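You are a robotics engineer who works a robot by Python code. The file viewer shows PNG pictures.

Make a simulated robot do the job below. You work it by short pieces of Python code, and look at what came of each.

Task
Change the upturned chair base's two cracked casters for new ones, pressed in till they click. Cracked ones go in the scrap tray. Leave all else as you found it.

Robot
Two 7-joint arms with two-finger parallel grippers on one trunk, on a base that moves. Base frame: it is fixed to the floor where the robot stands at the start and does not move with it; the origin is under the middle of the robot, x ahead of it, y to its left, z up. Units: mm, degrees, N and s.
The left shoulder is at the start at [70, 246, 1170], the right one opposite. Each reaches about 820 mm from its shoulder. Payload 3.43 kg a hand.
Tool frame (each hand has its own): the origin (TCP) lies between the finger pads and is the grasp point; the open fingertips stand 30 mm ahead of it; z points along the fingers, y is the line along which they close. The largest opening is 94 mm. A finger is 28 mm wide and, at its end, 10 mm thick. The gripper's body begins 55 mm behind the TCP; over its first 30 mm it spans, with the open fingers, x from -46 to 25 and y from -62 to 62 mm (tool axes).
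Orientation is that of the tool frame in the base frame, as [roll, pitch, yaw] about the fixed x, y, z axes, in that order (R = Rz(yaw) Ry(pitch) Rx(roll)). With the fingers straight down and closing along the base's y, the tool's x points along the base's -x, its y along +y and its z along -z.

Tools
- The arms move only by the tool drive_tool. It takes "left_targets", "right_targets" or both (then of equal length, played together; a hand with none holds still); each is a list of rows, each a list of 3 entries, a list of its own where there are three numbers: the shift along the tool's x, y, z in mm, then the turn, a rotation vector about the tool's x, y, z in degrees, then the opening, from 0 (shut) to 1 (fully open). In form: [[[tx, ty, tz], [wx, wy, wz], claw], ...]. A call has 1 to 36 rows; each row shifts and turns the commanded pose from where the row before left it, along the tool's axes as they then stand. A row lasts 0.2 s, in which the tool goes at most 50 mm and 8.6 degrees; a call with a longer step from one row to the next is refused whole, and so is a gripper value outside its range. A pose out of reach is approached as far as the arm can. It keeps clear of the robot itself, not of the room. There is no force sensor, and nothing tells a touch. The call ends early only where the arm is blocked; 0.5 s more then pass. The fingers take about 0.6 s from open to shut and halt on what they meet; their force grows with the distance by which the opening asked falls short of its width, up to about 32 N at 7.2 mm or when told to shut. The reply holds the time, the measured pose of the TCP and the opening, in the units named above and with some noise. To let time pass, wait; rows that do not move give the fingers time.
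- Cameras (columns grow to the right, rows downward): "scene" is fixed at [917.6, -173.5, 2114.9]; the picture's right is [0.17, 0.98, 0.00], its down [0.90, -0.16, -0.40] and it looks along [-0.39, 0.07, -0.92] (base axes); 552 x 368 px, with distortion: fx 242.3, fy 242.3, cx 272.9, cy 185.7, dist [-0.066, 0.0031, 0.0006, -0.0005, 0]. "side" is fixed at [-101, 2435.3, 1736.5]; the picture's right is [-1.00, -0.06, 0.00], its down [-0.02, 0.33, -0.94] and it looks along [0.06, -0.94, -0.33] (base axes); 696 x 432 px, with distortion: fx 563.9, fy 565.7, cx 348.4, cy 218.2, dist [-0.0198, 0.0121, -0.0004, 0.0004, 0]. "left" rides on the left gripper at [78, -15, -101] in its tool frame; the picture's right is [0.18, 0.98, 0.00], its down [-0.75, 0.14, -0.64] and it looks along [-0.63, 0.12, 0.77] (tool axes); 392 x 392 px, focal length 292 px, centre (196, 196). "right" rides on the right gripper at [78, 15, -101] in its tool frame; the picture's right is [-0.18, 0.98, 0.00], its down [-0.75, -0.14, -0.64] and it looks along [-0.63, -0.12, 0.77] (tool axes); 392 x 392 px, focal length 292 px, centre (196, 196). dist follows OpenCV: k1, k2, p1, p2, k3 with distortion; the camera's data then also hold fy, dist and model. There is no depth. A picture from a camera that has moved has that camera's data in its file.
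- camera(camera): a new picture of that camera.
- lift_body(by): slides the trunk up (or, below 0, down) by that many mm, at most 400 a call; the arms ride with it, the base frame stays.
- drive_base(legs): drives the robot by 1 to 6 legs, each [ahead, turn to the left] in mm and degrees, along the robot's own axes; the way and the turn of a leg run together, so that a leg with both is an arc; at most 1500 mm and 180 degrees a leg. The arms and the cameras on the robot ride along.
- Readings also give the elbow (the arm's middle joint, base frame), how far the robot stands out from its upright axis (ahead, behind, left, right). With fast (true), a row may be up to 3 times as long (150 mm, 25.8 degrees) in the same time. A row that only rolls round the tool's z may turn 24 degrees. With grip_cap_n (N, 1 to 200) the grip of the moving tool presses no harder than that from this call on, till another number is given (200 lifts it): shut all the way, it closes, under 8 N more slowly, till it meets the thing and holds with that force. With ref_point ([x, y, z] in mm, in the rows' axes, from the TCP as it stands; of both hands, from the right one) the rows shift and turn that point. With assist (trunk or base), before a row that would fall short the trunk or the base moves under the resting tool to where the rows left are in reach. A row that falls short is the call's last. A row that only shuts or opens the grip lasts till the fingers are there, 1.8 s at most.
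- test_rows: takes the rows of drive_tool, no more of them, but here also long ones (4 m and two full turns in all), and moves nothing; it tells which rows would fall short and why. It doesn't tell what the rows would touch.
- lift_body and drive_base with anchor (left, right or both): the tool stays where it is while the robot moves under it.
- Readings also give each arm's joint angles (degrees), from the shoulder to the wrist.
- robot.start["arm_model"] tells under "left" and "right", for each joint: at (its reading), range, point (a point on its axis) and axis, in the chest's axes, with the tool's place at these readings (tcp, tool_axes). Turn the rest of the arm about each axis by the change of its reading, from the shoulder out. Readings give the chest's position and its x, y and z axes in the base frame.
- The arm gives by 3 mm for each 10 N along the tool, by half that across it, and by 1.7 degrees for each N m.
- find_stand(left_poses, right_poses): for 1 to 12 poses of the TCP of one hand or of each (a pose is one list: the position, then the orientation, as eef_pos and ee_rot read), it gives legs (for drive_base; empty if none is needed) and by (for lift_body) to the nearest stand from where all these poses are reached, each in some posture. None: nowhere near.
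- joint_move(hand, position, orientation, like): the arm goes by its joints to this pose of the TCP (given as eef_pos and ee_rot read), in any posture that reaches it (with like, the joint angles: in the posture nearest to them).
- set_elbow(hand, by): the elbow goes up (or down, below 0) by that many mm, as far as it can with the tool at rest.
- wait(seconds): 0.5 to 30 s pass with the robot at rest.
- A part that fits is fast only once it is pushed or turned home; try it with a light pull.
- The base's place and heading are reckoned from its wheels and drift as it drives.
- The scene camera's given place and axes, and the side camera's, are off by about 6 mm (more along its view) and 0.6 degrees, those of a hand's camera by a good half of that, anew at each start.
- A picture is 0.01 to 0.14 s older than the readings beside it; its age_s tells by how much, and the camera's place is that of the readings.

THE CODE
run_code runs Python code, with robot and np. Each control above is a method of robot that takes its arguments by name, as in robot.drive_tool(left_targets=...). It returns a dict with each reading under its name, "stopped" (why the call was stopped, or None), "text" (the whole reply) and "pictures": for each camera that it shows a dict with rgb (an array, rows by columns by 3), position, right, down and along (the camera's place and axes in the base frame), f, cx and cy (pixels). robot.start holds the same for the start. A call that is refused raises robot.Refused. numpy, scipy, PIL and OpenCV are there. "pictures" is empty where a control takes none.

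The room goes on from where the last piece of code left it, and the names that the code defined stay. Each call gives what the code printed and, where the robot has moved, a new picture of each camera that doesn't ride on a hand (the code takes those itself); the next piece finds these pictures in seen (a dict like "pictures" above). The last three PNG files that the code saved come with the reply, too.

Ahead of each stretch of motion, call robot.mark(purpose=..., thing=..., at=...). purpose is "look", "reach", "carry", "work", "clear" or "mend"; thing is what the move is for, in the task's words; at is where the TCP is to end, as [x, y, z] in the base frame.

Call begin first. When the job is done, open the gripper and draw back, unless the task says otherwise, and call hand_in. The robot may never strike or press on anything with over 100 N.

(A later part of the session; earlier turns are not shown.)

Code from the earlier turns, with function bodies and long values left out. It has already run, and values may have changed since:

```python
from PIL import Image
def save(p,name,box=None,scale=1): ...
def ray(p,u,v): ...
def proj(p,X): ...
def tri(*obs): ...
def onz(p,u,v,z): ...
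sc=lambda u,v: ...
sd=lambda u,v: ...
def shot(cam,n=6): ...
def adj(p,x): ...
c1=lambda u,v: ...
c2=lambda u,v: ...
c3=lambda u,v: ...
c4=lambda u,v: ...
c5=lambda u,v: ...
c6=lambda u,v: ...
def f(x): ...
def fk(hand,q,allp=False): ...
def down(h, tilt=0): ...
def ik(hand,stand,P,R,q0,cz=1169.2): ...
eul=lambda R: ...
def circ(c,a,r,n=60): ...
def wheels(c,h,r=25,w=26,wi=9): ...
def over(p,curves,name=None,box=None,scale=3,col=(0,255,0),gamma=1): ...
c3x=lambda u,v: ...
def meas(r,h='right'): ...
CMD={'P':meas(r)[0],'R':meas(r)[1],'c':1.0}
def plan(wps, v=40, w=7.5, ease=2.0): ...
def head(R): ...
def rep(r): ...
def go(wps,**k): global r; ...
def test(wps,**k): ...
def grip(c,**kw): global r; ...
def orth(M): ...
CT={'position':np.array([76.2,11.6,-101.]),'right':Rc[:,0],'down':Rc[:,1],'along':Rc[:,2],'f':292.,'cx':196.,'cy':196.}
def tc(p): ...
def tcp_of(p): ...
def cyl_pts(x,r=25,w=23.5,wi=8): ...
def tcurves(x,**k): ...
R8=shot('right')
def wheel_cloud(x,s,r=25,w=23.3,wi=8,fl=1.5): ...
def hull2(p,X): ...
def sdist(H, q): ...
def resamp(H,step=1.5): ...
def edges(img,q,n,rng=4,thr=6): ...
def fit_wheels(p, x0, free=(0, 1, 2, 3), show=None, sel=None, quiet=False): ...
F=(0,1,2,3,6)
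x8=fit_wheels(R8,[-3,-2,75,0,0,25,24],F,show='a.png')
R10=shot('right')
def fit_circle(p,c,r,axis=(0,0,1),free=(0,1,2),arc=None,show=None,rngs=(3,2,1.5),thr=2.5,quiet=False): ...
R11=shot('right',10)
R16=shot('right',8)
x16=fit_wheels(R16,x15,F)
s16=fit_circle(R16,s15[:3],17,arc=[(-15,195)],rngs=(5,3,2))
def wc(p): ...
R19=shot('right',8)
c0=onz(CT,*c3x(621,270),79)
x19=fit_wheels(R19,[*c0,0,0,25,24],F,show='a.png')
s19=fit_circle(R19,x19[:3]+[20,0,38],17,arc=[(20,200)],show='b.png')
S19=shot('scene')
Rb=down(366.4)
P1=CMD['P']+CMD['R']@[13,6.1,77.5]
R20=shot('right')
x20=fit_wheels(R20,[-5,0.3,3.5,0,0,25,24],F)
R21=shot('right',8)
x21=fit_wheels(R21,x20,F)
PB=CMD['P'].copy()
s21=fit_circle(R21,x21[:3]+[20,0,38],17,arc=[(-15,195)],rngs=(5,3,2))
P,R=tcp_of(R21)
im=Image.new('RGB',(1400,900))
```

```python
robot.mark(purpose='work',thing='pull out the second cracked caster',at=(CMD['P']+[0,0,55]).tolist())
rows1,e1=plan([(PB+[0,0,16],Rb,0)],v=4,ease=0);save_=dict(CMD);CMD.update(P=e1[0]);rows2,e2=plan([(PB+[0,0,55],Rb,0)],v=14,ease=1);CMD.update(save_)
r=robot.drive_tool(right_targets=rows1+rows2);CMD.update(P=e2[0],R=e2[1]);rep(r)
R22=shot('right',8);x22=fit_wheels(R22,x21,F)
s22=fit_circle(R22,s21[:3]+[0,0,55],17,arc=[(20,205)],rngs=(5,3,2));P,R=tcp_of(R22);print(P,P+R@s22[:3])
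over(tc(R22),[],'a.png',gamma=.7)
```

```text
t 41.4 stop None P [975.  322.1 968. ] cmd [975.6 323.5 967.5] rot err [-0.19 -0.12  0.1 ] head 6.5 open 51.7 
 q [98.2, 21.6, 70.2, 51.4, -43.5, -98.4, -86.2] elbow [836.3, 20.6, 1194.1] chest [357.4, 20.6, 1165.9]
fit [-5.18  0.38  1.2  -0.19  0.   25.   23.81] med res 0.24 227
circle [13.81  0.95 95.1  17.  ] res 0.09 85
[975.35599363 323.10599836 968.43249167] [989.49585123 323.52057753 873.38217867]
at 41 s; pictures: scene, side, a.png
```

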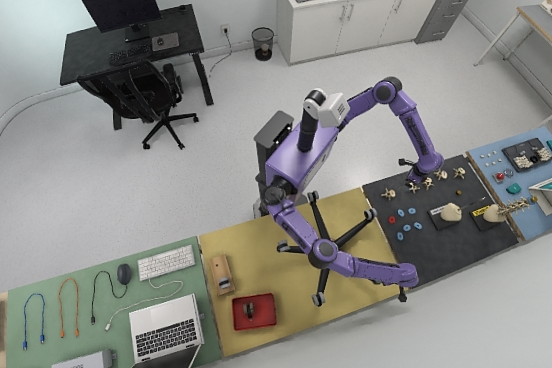

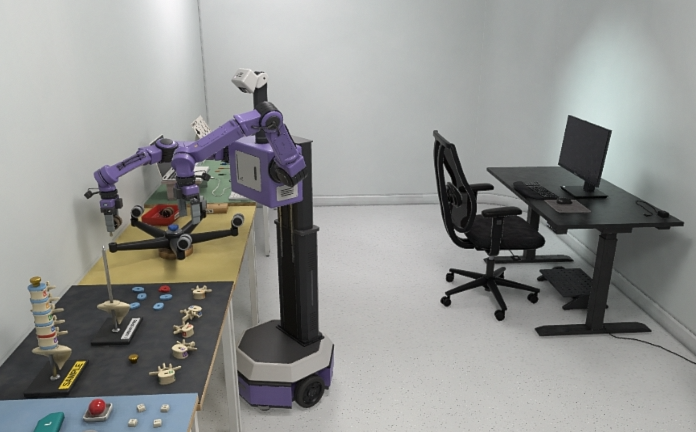

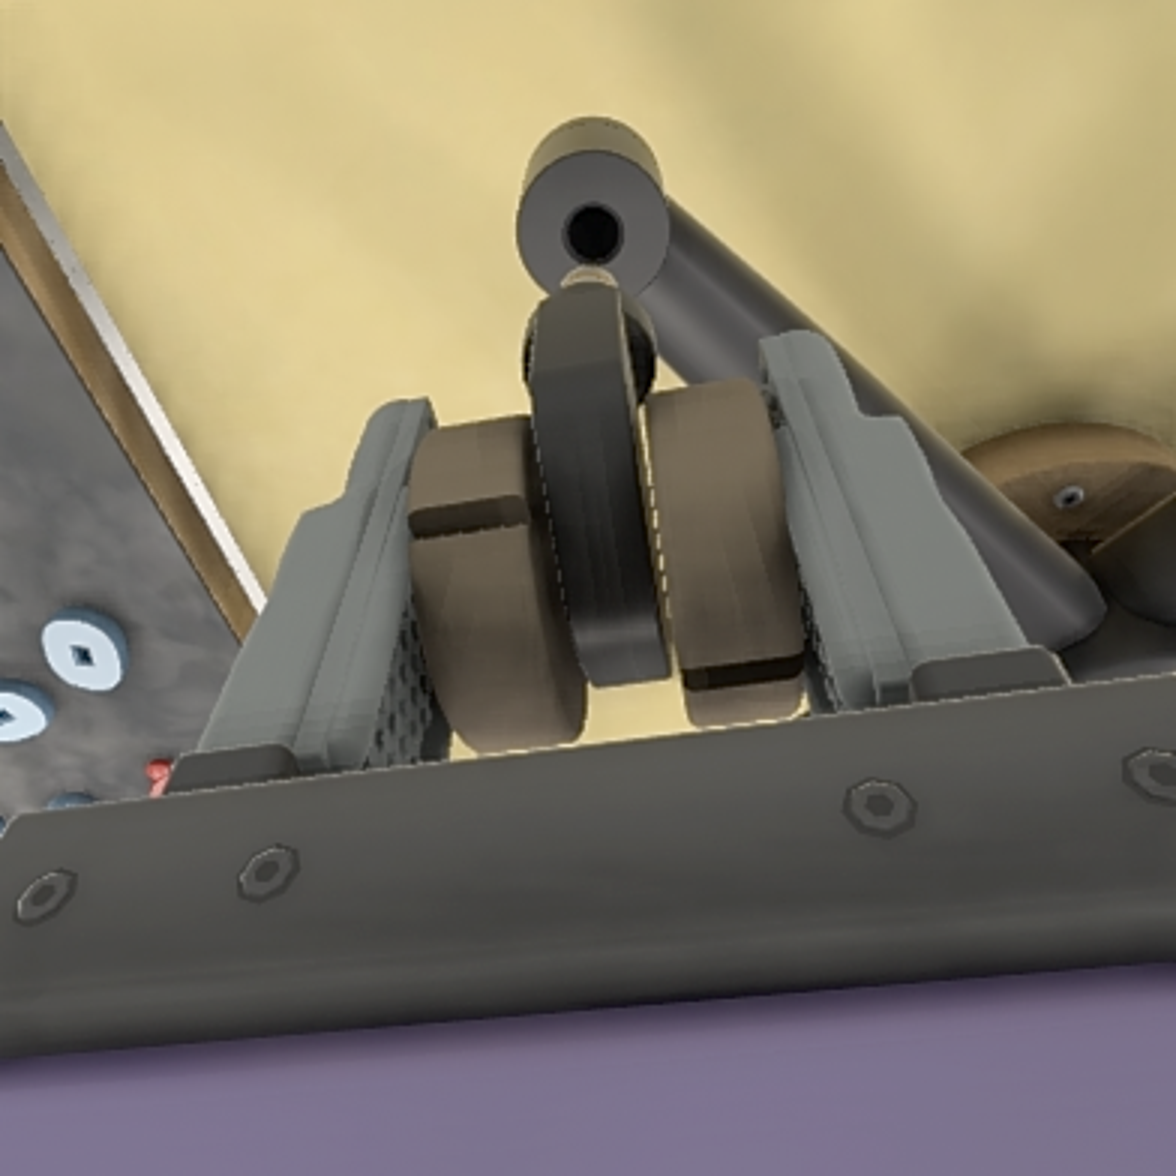

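```python
SB=np.array([989,323.7,871.5])
wp=[([955,240,1008],down(364,3),0),([945,30,1018],down(360,13),0),([965,-170,975],down(357,26),0),([982,-238,880],down(356,35),0)]
test(wp+[([986,-240,821],down(356,35),0)])
robot.mark(purpose='carry',thing='second cracked caster to the scrap tray',at=[986,-240,821])
go(wp,v=42)
R23=shot('right');S23=shot('scene')
W=wc(R23)
over(W,[np.array([[930,-384,808],[938,-183,808],[1079,-190,808],[1070,-393,808],[930,-384,808.]]),np.array([[985,-240,773.]])],'a.png',gamma=.7);save(S23,'c.png',(200,240,300,340),9)
```

```text
19 every row is in reach
t 45.3 stop None P [ 982.4 -238.5  881.1] cmd [ 982. -238.  880.] rot err [-0.08  0.01 -0.06] head 356.0 open 51.7 
 q [108.9, 139.3, 58.3, 124.4, -119.4, -66.4, -115.3] elbow [583.8, -392.2, 1090.5] chest [358.1, 21.1, 1170.0]
at 45 s; pictures: scene, side, a.png, c.png
```

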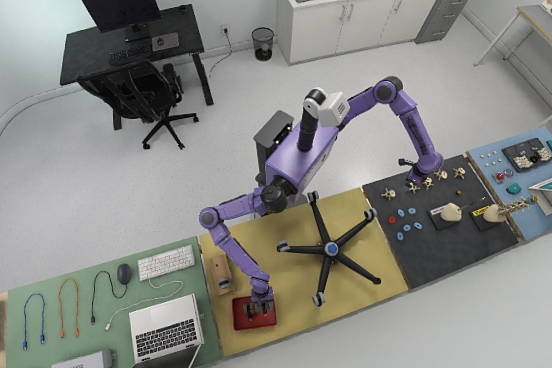

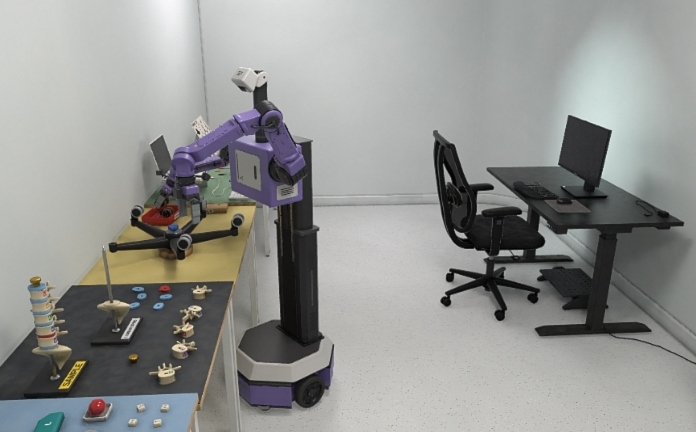

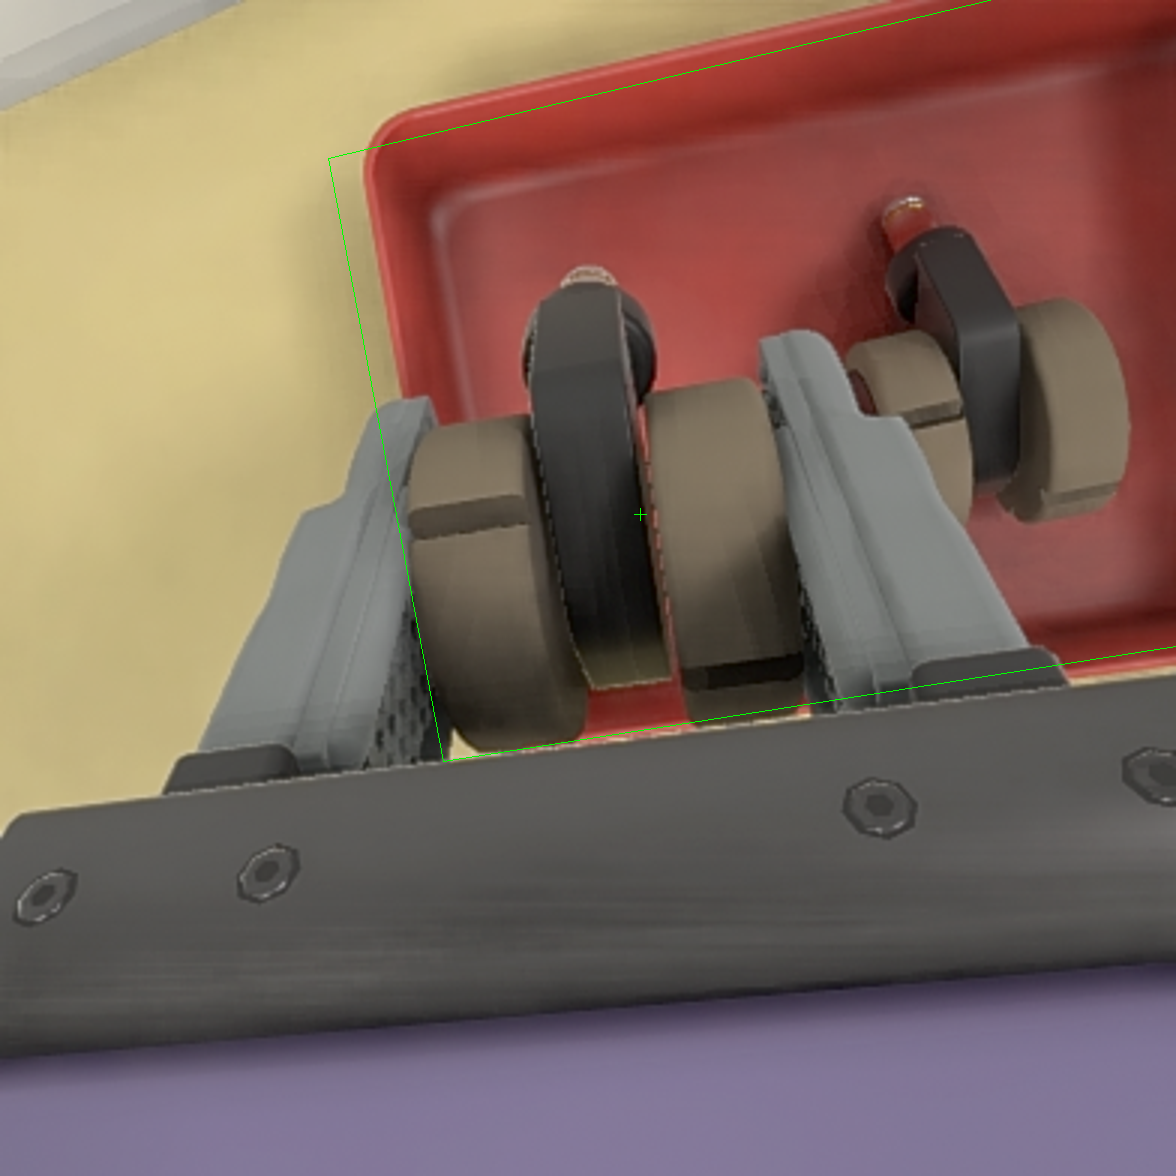

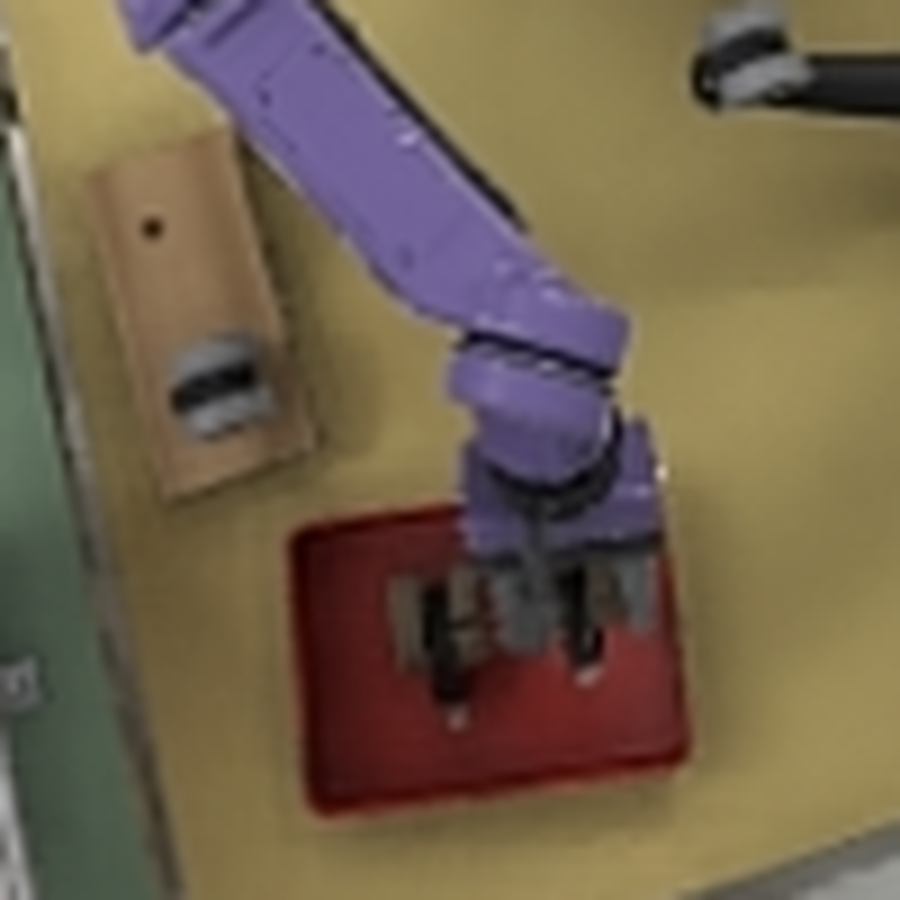

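```python
for uv,z in[((375,190),808),((408,400),808),((845,365),797),((915,338),797),((972,470),797),((1075,300),797),((1030,520),797),((700,742),808),((700,45),808)]:print(uv,onz(W,*c3x(*uv),z))
# finger outline in the tool frame
for uv,z in[((862,415),0),((903,418),0),((830,340),28),((1025,648),-40)]:
    o,d=ray(CT,*c3x(*uv));print((o+d*(14-o[0])/d[0]).round(1))
# second new caster as seen from stand 1
W8=wc(R8);n2=fit_wheels(R8,[-2,-102,73,0,0,25,24],(0,1,3),sel=lambda q:(q[:,0]>3)&~((q[:,0]>60)&(q[:,1]>135)),show='a.png');P,R=tcp_of(R8);print(P+R@n2[:3],P+R@x8[:3])
```

```text
(375, 190) [1069.5 -198.8  808. ]
(408, 400) [1022.3 -195.   808. ]
(845, 365) [1007.9 -294.3  797. ]
(915, 338) [1010.2 -310.6  797. ]
(972, 470) [ 978.  -317.3  797. ]
(1075, 300) [1010.  -345.7  797. ]
(1030, 520) [ 963.9 -327.7  797. ]
(700, 742) [ 930.7 -243.5  808. ]
(700, 45) [1080.  -275.7  808. ]
[14.  36.7  2.5]
[14.  41.3  0.2]
[14.  37.3 25.6]
[ 14.   40.8 -42.7]
fit [  -1.64 -103.86   73.      0.35    0.     25.     24.  ] med res 0.29 82
[ 855.73891553 -409.13348644  829.75879432] [ 755.47237513 -425.50526287  829.65313864]
at 45 s; pictures: a.png
```

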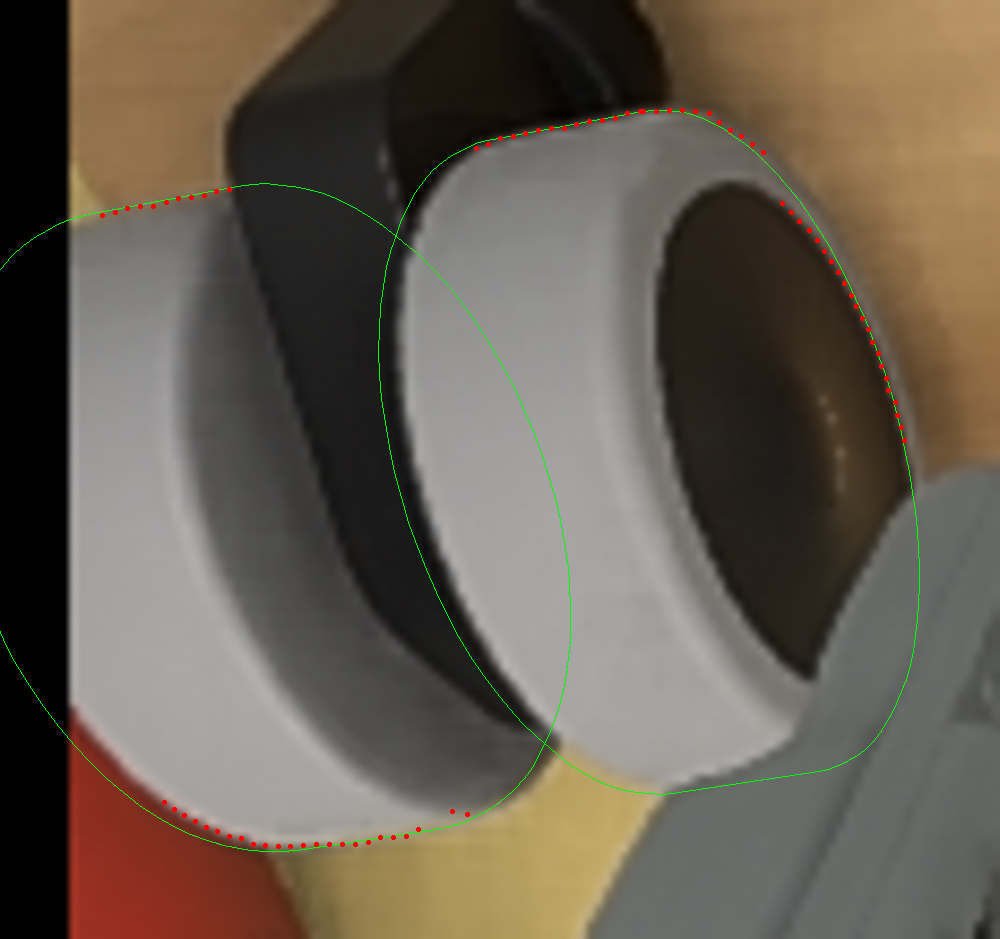

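```python
go([([984,-241.5,850],down(357,35),0),([985,-242,819.5],down(357,35),0)],v=20,ease=1.5)
robot.mark(purpose='clear',thing='second cracked caster in the scrap tray',at=[965,-245,895])
grip(0.62)
wp=[([975,-242,860],down(357,34),0.63),([950,-270,915],down(345,27),0.75),([890,-370,935],down(305,9),0.85),([856,-420,905],down(280),0.85)]
test(wp+[([856,-424,832],down(280),0.7)])
```

```text
t 46.7 stop None P [ 985.8 -244.3  819.7] cmd [ 985.  -242.   819.5] rot err [-0.16  0.01  0.09] head 357.2 open 51.7 
 q [104.6, 132.8, 49.5, 117.2, -130.4, -52.1, -110.8] elbow [609.1, -392.5, 1104.6] chest [358.3, 21.1, 1170.1]
t 47.3 stop None P [ 986.  -244.2  819.7] cmd [ 985.  -242.   819.5] rot err [-0.16  0.01 -0.01] head 357.1 open 58.9 
 q [104.6, 132.7, 49.5, 117.1, -130.3, -52.1, -110.8] elbow [609.1, -392.5, 1104.6] chest [358.1, 21.2, 1170.2]
17 every row is in reach
at 47 s; pictures: scene, side
```

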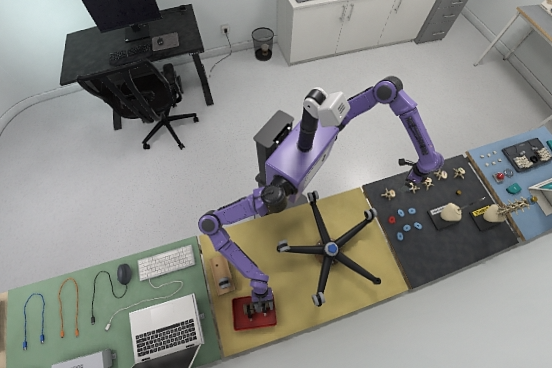

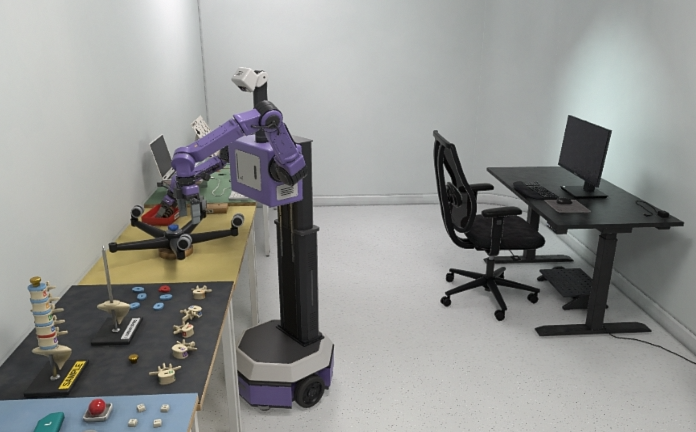

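```python
R24=shot('right',3);over(tc(R24),[],'b.png',scale=2,gamma=.7)
d=np.abs(R24['rgb'][150:230,150:260].astype(float)-R23['rgb'][150:230,150:260]).mean();print(d)
robot.mark(purpose='reach',thing='second new caster',at=[856,-424,832])
go(wp,v=40,w=8)
R25=shot('right',8);S25=shot('scene')
over(tc(R25),tcurves([0,0,75,0,0],w=24),'a.png',gamma=.7);save(S25,'c.png',(180,240,300,340),8)
```

```text
21.236856060606062
t 50.7 stop None P [ 855.2 -420.6  906.3] cmd [ 856. -420.  905.] rot err [0.1  0.02 0.  ] head 280.0 open 78.9 
 q [79.3, 146.6, 77.9, 106.3, -62.1, -83.4, -75.0] elbow [537.7, -397.0, 1208.0] chest [359.3, 21.6, 1170.7]
at 51 s; pictures: scene, side, b.png, a.png, c.png
```

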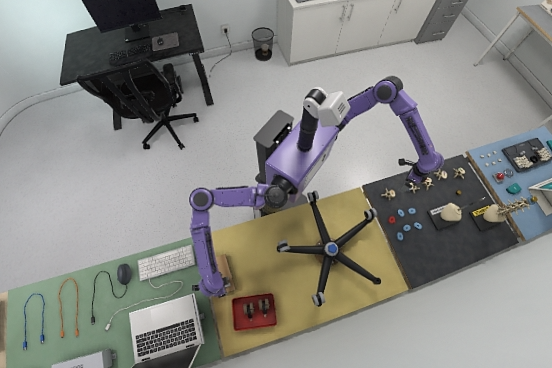

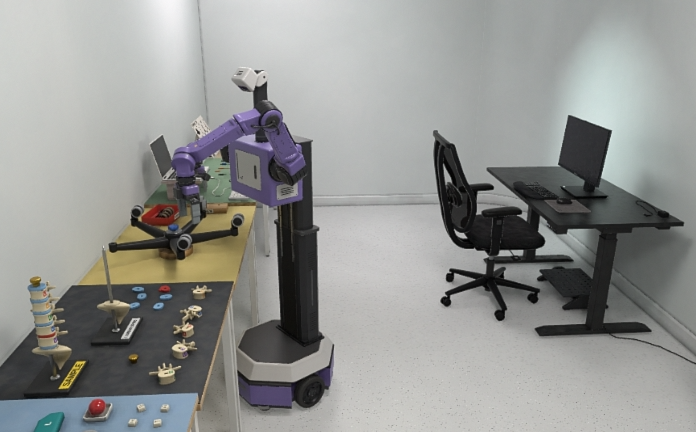

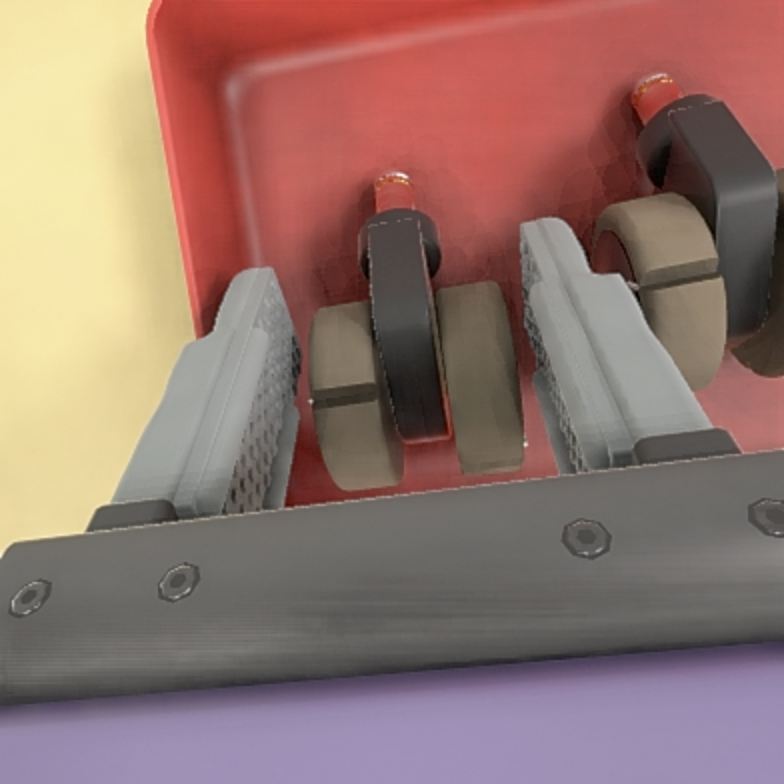

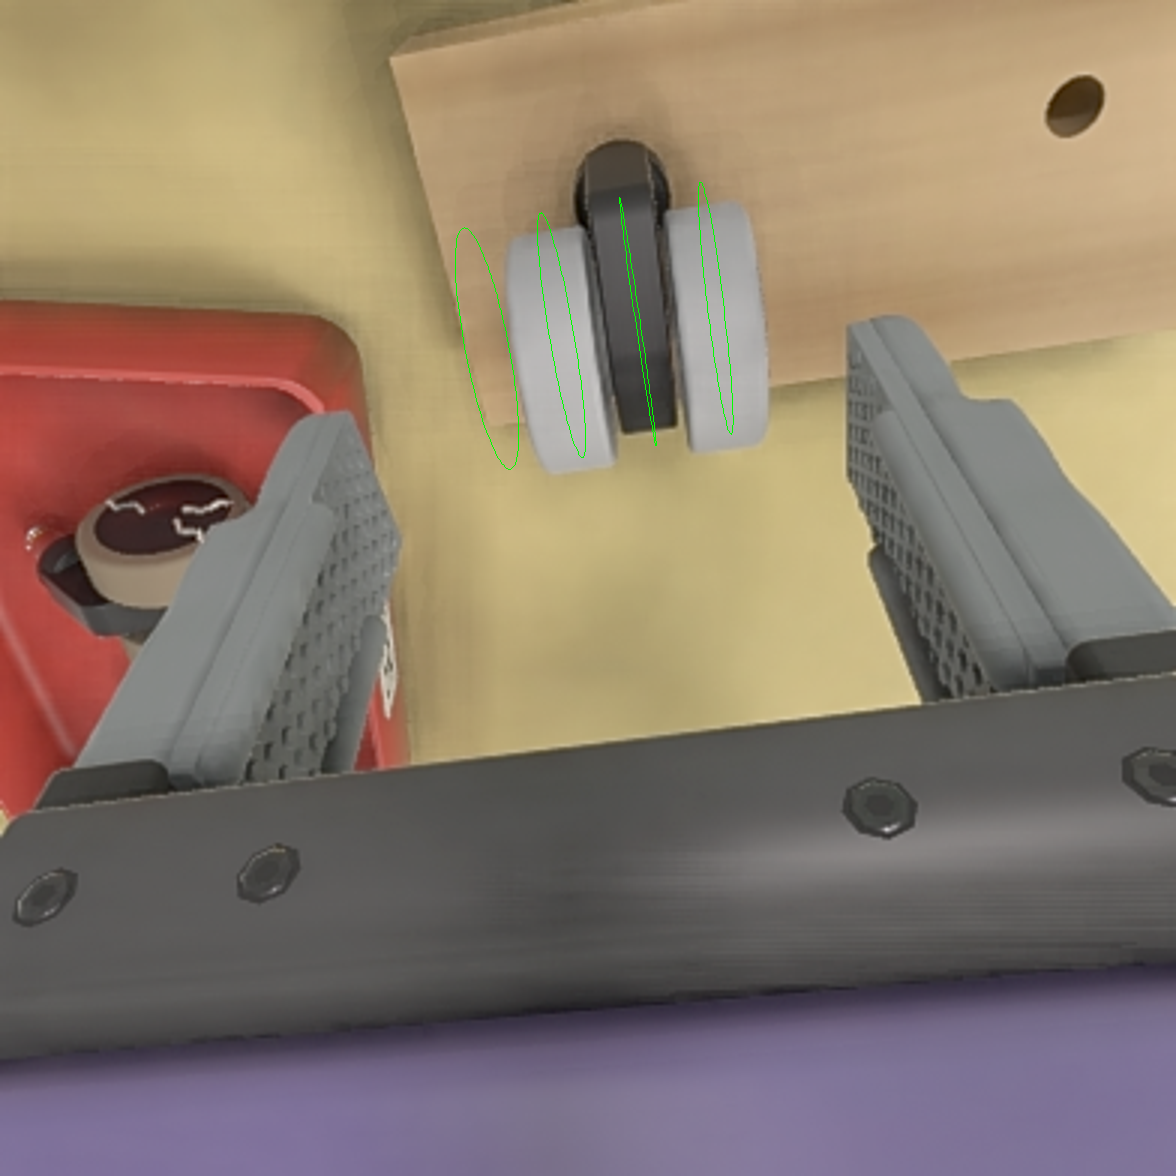

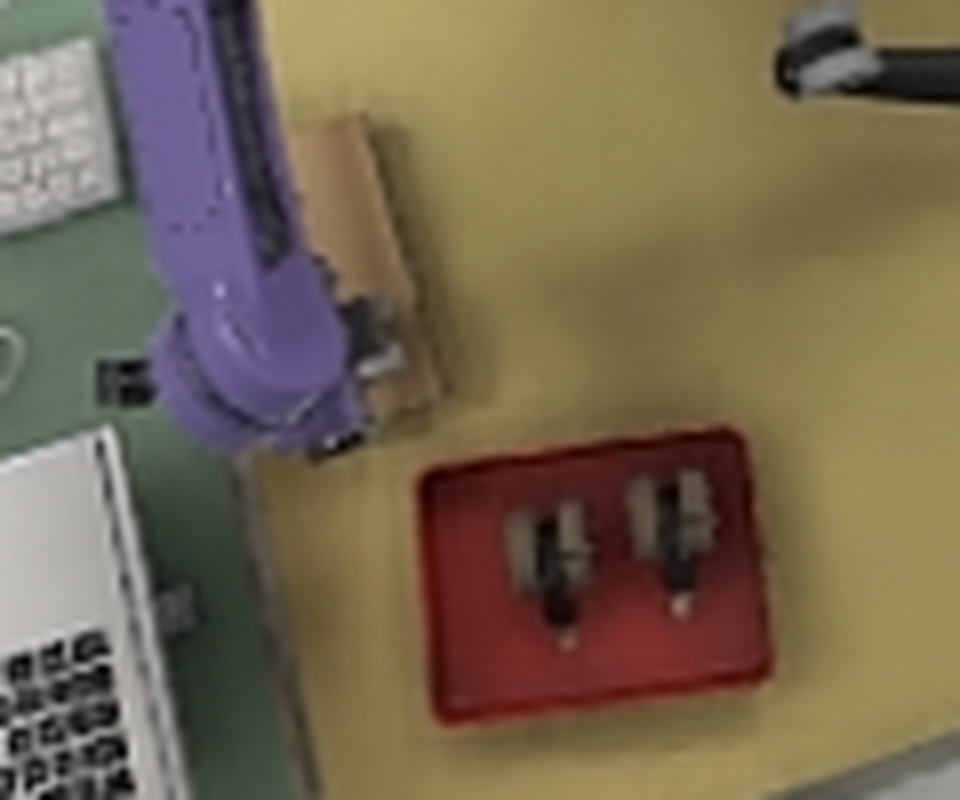

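```python
c0=onz(CT,*c3x(638,340),76)
x25=fit_wheels(R25,[*c0,0,0,25,24],F,show='a.png')
assert abs(x25[2]-76)<4
Rn=down(280-x25[3]);dv=np.array([x25[0]+7,x25[1]-0.3,x25[2]-3])
P1=CMD['P']+CMD['R']@dv;print(P1)
wp=[(CMD['P']+CMD['R']@[dv[0]*.9,dv[1]*.9,27],Rn,0.8),(P1,Rn,0.7)];test(wp)
go(wp,v=25)
R26=shot('right');x26=fit_wheels(R26,[-7,0.3,3,0,0,25,24],F)
assert abs(x26[1])<2.5 and abs(x26[2]-3)<4
grip(0)
R27=shot('right',8);x27=fit_wheels(R27,x26,F);PN2=CMD['P'].copy()
col27=fit_circle(R27,[13.3,.4,40],11.2,free=(0,1),arc=[(20,160)]);col10=fit_circle(R10,[13.3,.4,40],11.2,free=(0,1),arc=[(20,160)])
over(tc(R27),[],'b.png',(100,50,300,250),5,gamma=.6)
```

```text
fit [-4.7   7.69 76.98  1.14  0.   25.   23.59] med res 0.18 169
[ 849.11989346 -423.55070812  831.02054608]
4 every row is in reach
t 52.5 stop None P [ 849.4 -424.7  832.4] cmd [ 849.1 -423.6  831. ] rot err [ 0.13 -0.18  0.24] head 279.1 open 66.0 
 q [74.2, 139.5, 66.1, 101.9, -66.3, -63.7, -81.2] elbow [574.9, -399.7, 1216.1] chest [358.3, 22.1, 1170.1]
fit [-7.71  0.33  3.39  0.3   0.   25.   24.19] med res 0.19 236
t 53.4 stop None P [ 849.6 -424.8  832.5] cmd [ 849.1 -423.6  831. ] rot err [ 0.23 -0.17  0.24] head 279.1 open 51.8 
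 q [74.2, 139.4, 66.1, 101.8, -66.2, -63.7, -81.3] elbow [574.9, -399.7, 1216.1] chest [358.2, 22.2, 1170.1]
fit [-8.07  0.22  3.67  0.11  0.   25.   24.23] med res 0.3 227
circle [12.67  0.14 40.   11.2 ] res 0.1 53
circle [13.11 -0.13 40.   11.2 ] res 0.1 53
at 53 s; pictures: scene, side, a.png, b.png
```

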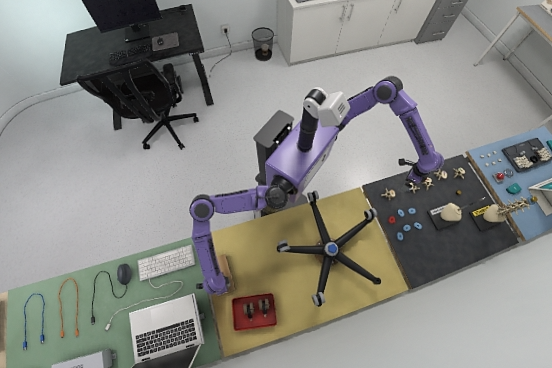

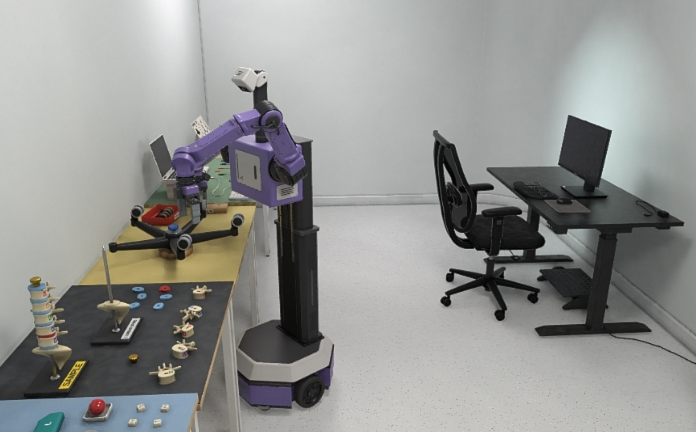

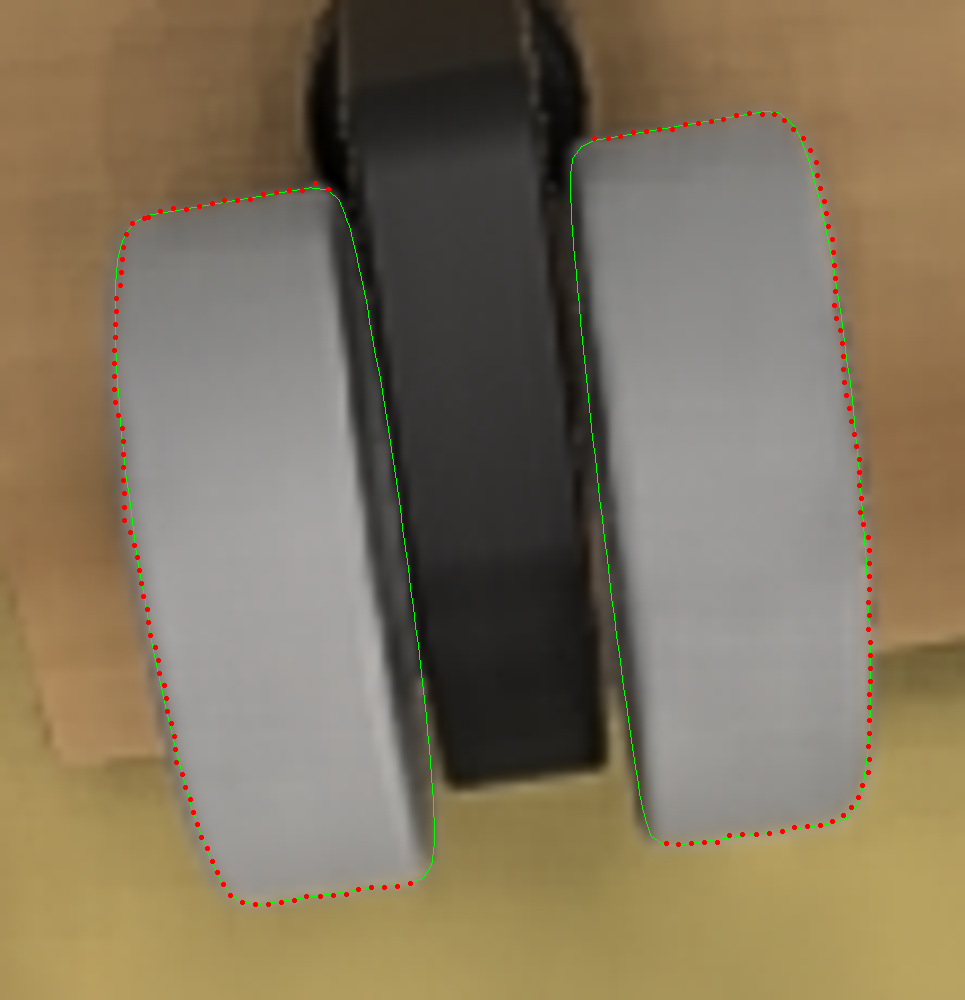

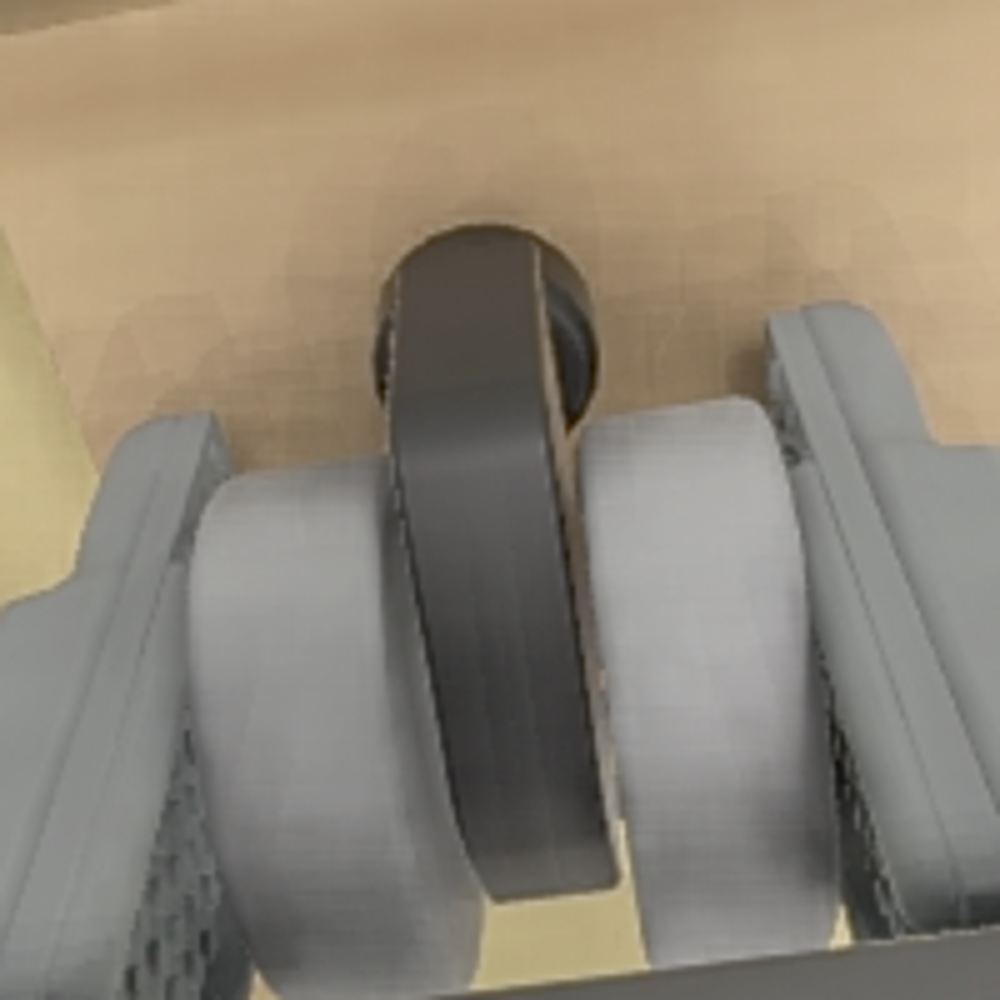

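```python
Ri=down(366.5,-2.2);tip=np.array([14.3,-.1,67])
print(Ri@[np.sin(np.radians(2.2)),0,np.cos(np.radians(2.2))])
Pp=SB+[0,0,24]-Ri@tip+[.6,1,0];print(Pp)
wp=[(PN2+[3,6,72],Rn,0),([880,-350,965],down(287),0),([915,-190,1008],down(305,-.5),0),([935,30,1016],down(330,-1),0),([962,235,1005],down(356,-2),0),(Pp,Ri,0)]
rows1,e1=plan([(PN2+[0,0,45],Rn,0)],v=15,ease=0);save_=dict(CMD);CMD.update(P=e1[0]);rows2,e2=plan(wp,v=42,ease=1.8);CMD.update(save_)
t=robot.test_rows(right_targets=rows1+rows2)['text'];print(len(rows1+rows2),t)
assert 'every row' in t
robot.mark(purpose='carry',thing='second new caster to the empty socket',at=(Pp-[0,0,50]).tolist())
r=robot.drive_tool(right_targets=rows1+rows2);CMD.update(P=e2[0],R=e2[1]);rep(r)
R28=shot('right',10);x28=fit_wheels(R28,x27,F)
AX=Ri.T@[0,0,-1.]
over(tc(R28),[circ(Ri.T@(SB-Pp+[.6,1,0]),AX,17)],'a.png',gamma=.7)
```

```text
[ 0.  0. -1.]
[977.96916546 323.27418682 962.99956107]
26 every row is in reach
t 59.7 stop None P [978.7 321.3 964. ] cmd [978.  323.3 963. ] rot err [-0.07 -0.31 -0.2 ] head 6.3 open 51.8 
 q [75.4, 18.2, 120.9, 47.4, -72.9, -124.6, -76.3] elbow [827.3, 31.3, 1115.4] chest [359.0, 21.2, 1171.9]
fit [-8.19  0.03  3.76  0.18  0.   25.   24.42] med res 0.2 228
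at 60 s; pictures: scene, side, a.png
```

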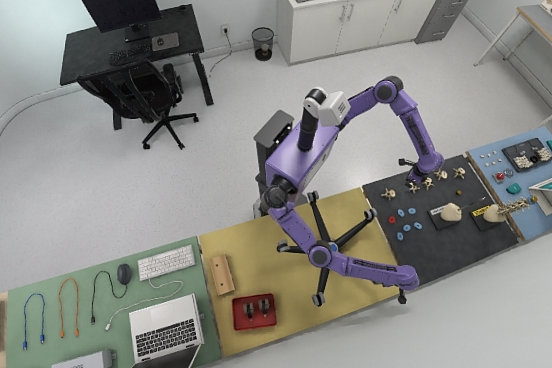

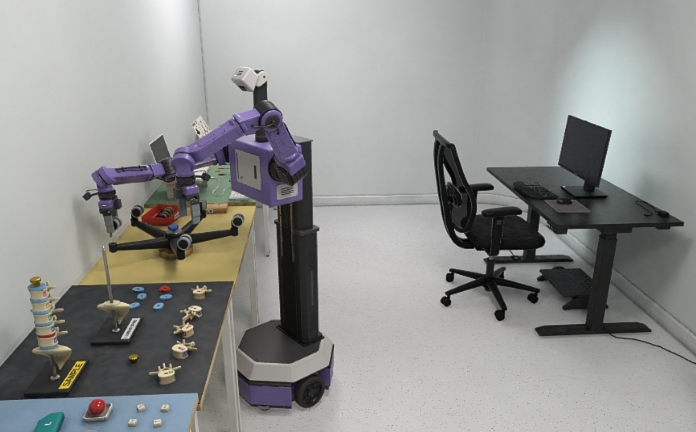

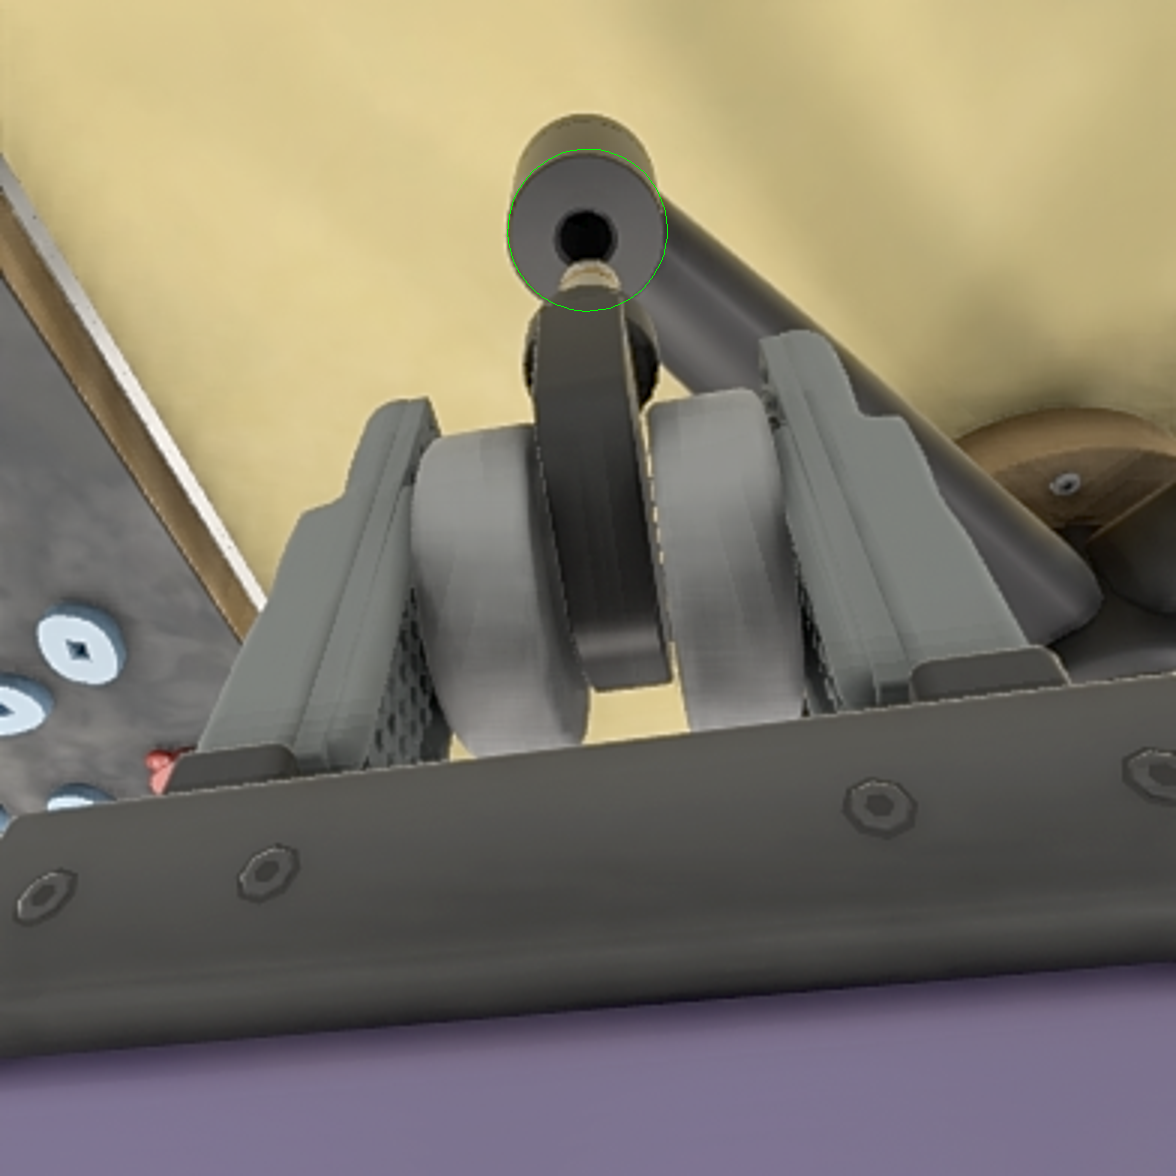

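```python
s28=fit_circle(R28,[14.5,-.4,92],17,axis=AX,arc=[(30,230)],show='a.png')
st28=fit_circle(R28,[12.8,0,67],5.5,free=(0,1),arc=[(40,140)],rngs=(2,1.5))
st11=fit_circle(R11,[13.2,-.4,67],5.5,free=(0,1),arc=[(40,140)],rngs=(2,1.5))
tip=np.array([st28[0]+1.3,st28[1]+.1,63.5])
dW=Ri@(s28[:3]-tip);print('tip->socket',dW)
assert np.linalg.norm(dW[:2])<4
go([(CMD['P']+[dW[0],dW[1],dW[2]+7],Ri,0)],v=10,ease=1)
R29=shot('right',10)
s29=fit_circle(R29,tip+7*AX,17,axis=AX,arc=[(-30,205)],show='b.png');print('tip->socket',Ri@(s29[:3]-tip))
over(tc(R29),[circ(s29[:3],AX,7)],'c.png',(165,55,225,125),14,gamma=.6)
```

```text
circle [14.48 -0.67 91.21 17.  ] res 0.1 91
circle [12.77 -0.04 67.    5.5 ] res 0.2 17
circle [13.28 -0.53 67.    5.5 ] res 0.14 17
tip->socket [ -0.73002452   0.64835042 -27.70149148]
t 61.3 stop None P [976.1 323.7 941.7] cmd [977.2 323.9 942.3] rot err [-0.16 -0.32  0.31] head 6.8 open 51.8 
 q [73.4, 17.7, 121.8, 47.2, -75.8, -122.4, -78.2] elbow [823.6, 30.4, 1103.3] chest [357.9, 20.9, 1169.8]
circle [14.25  0.29 72.77 17.  ] res 0.17 116
tip->socket [-0.14807847 -0.25104951 -9.26832733]
at 61 s; pictures: scene, side, a.png, b.png, c.png
```

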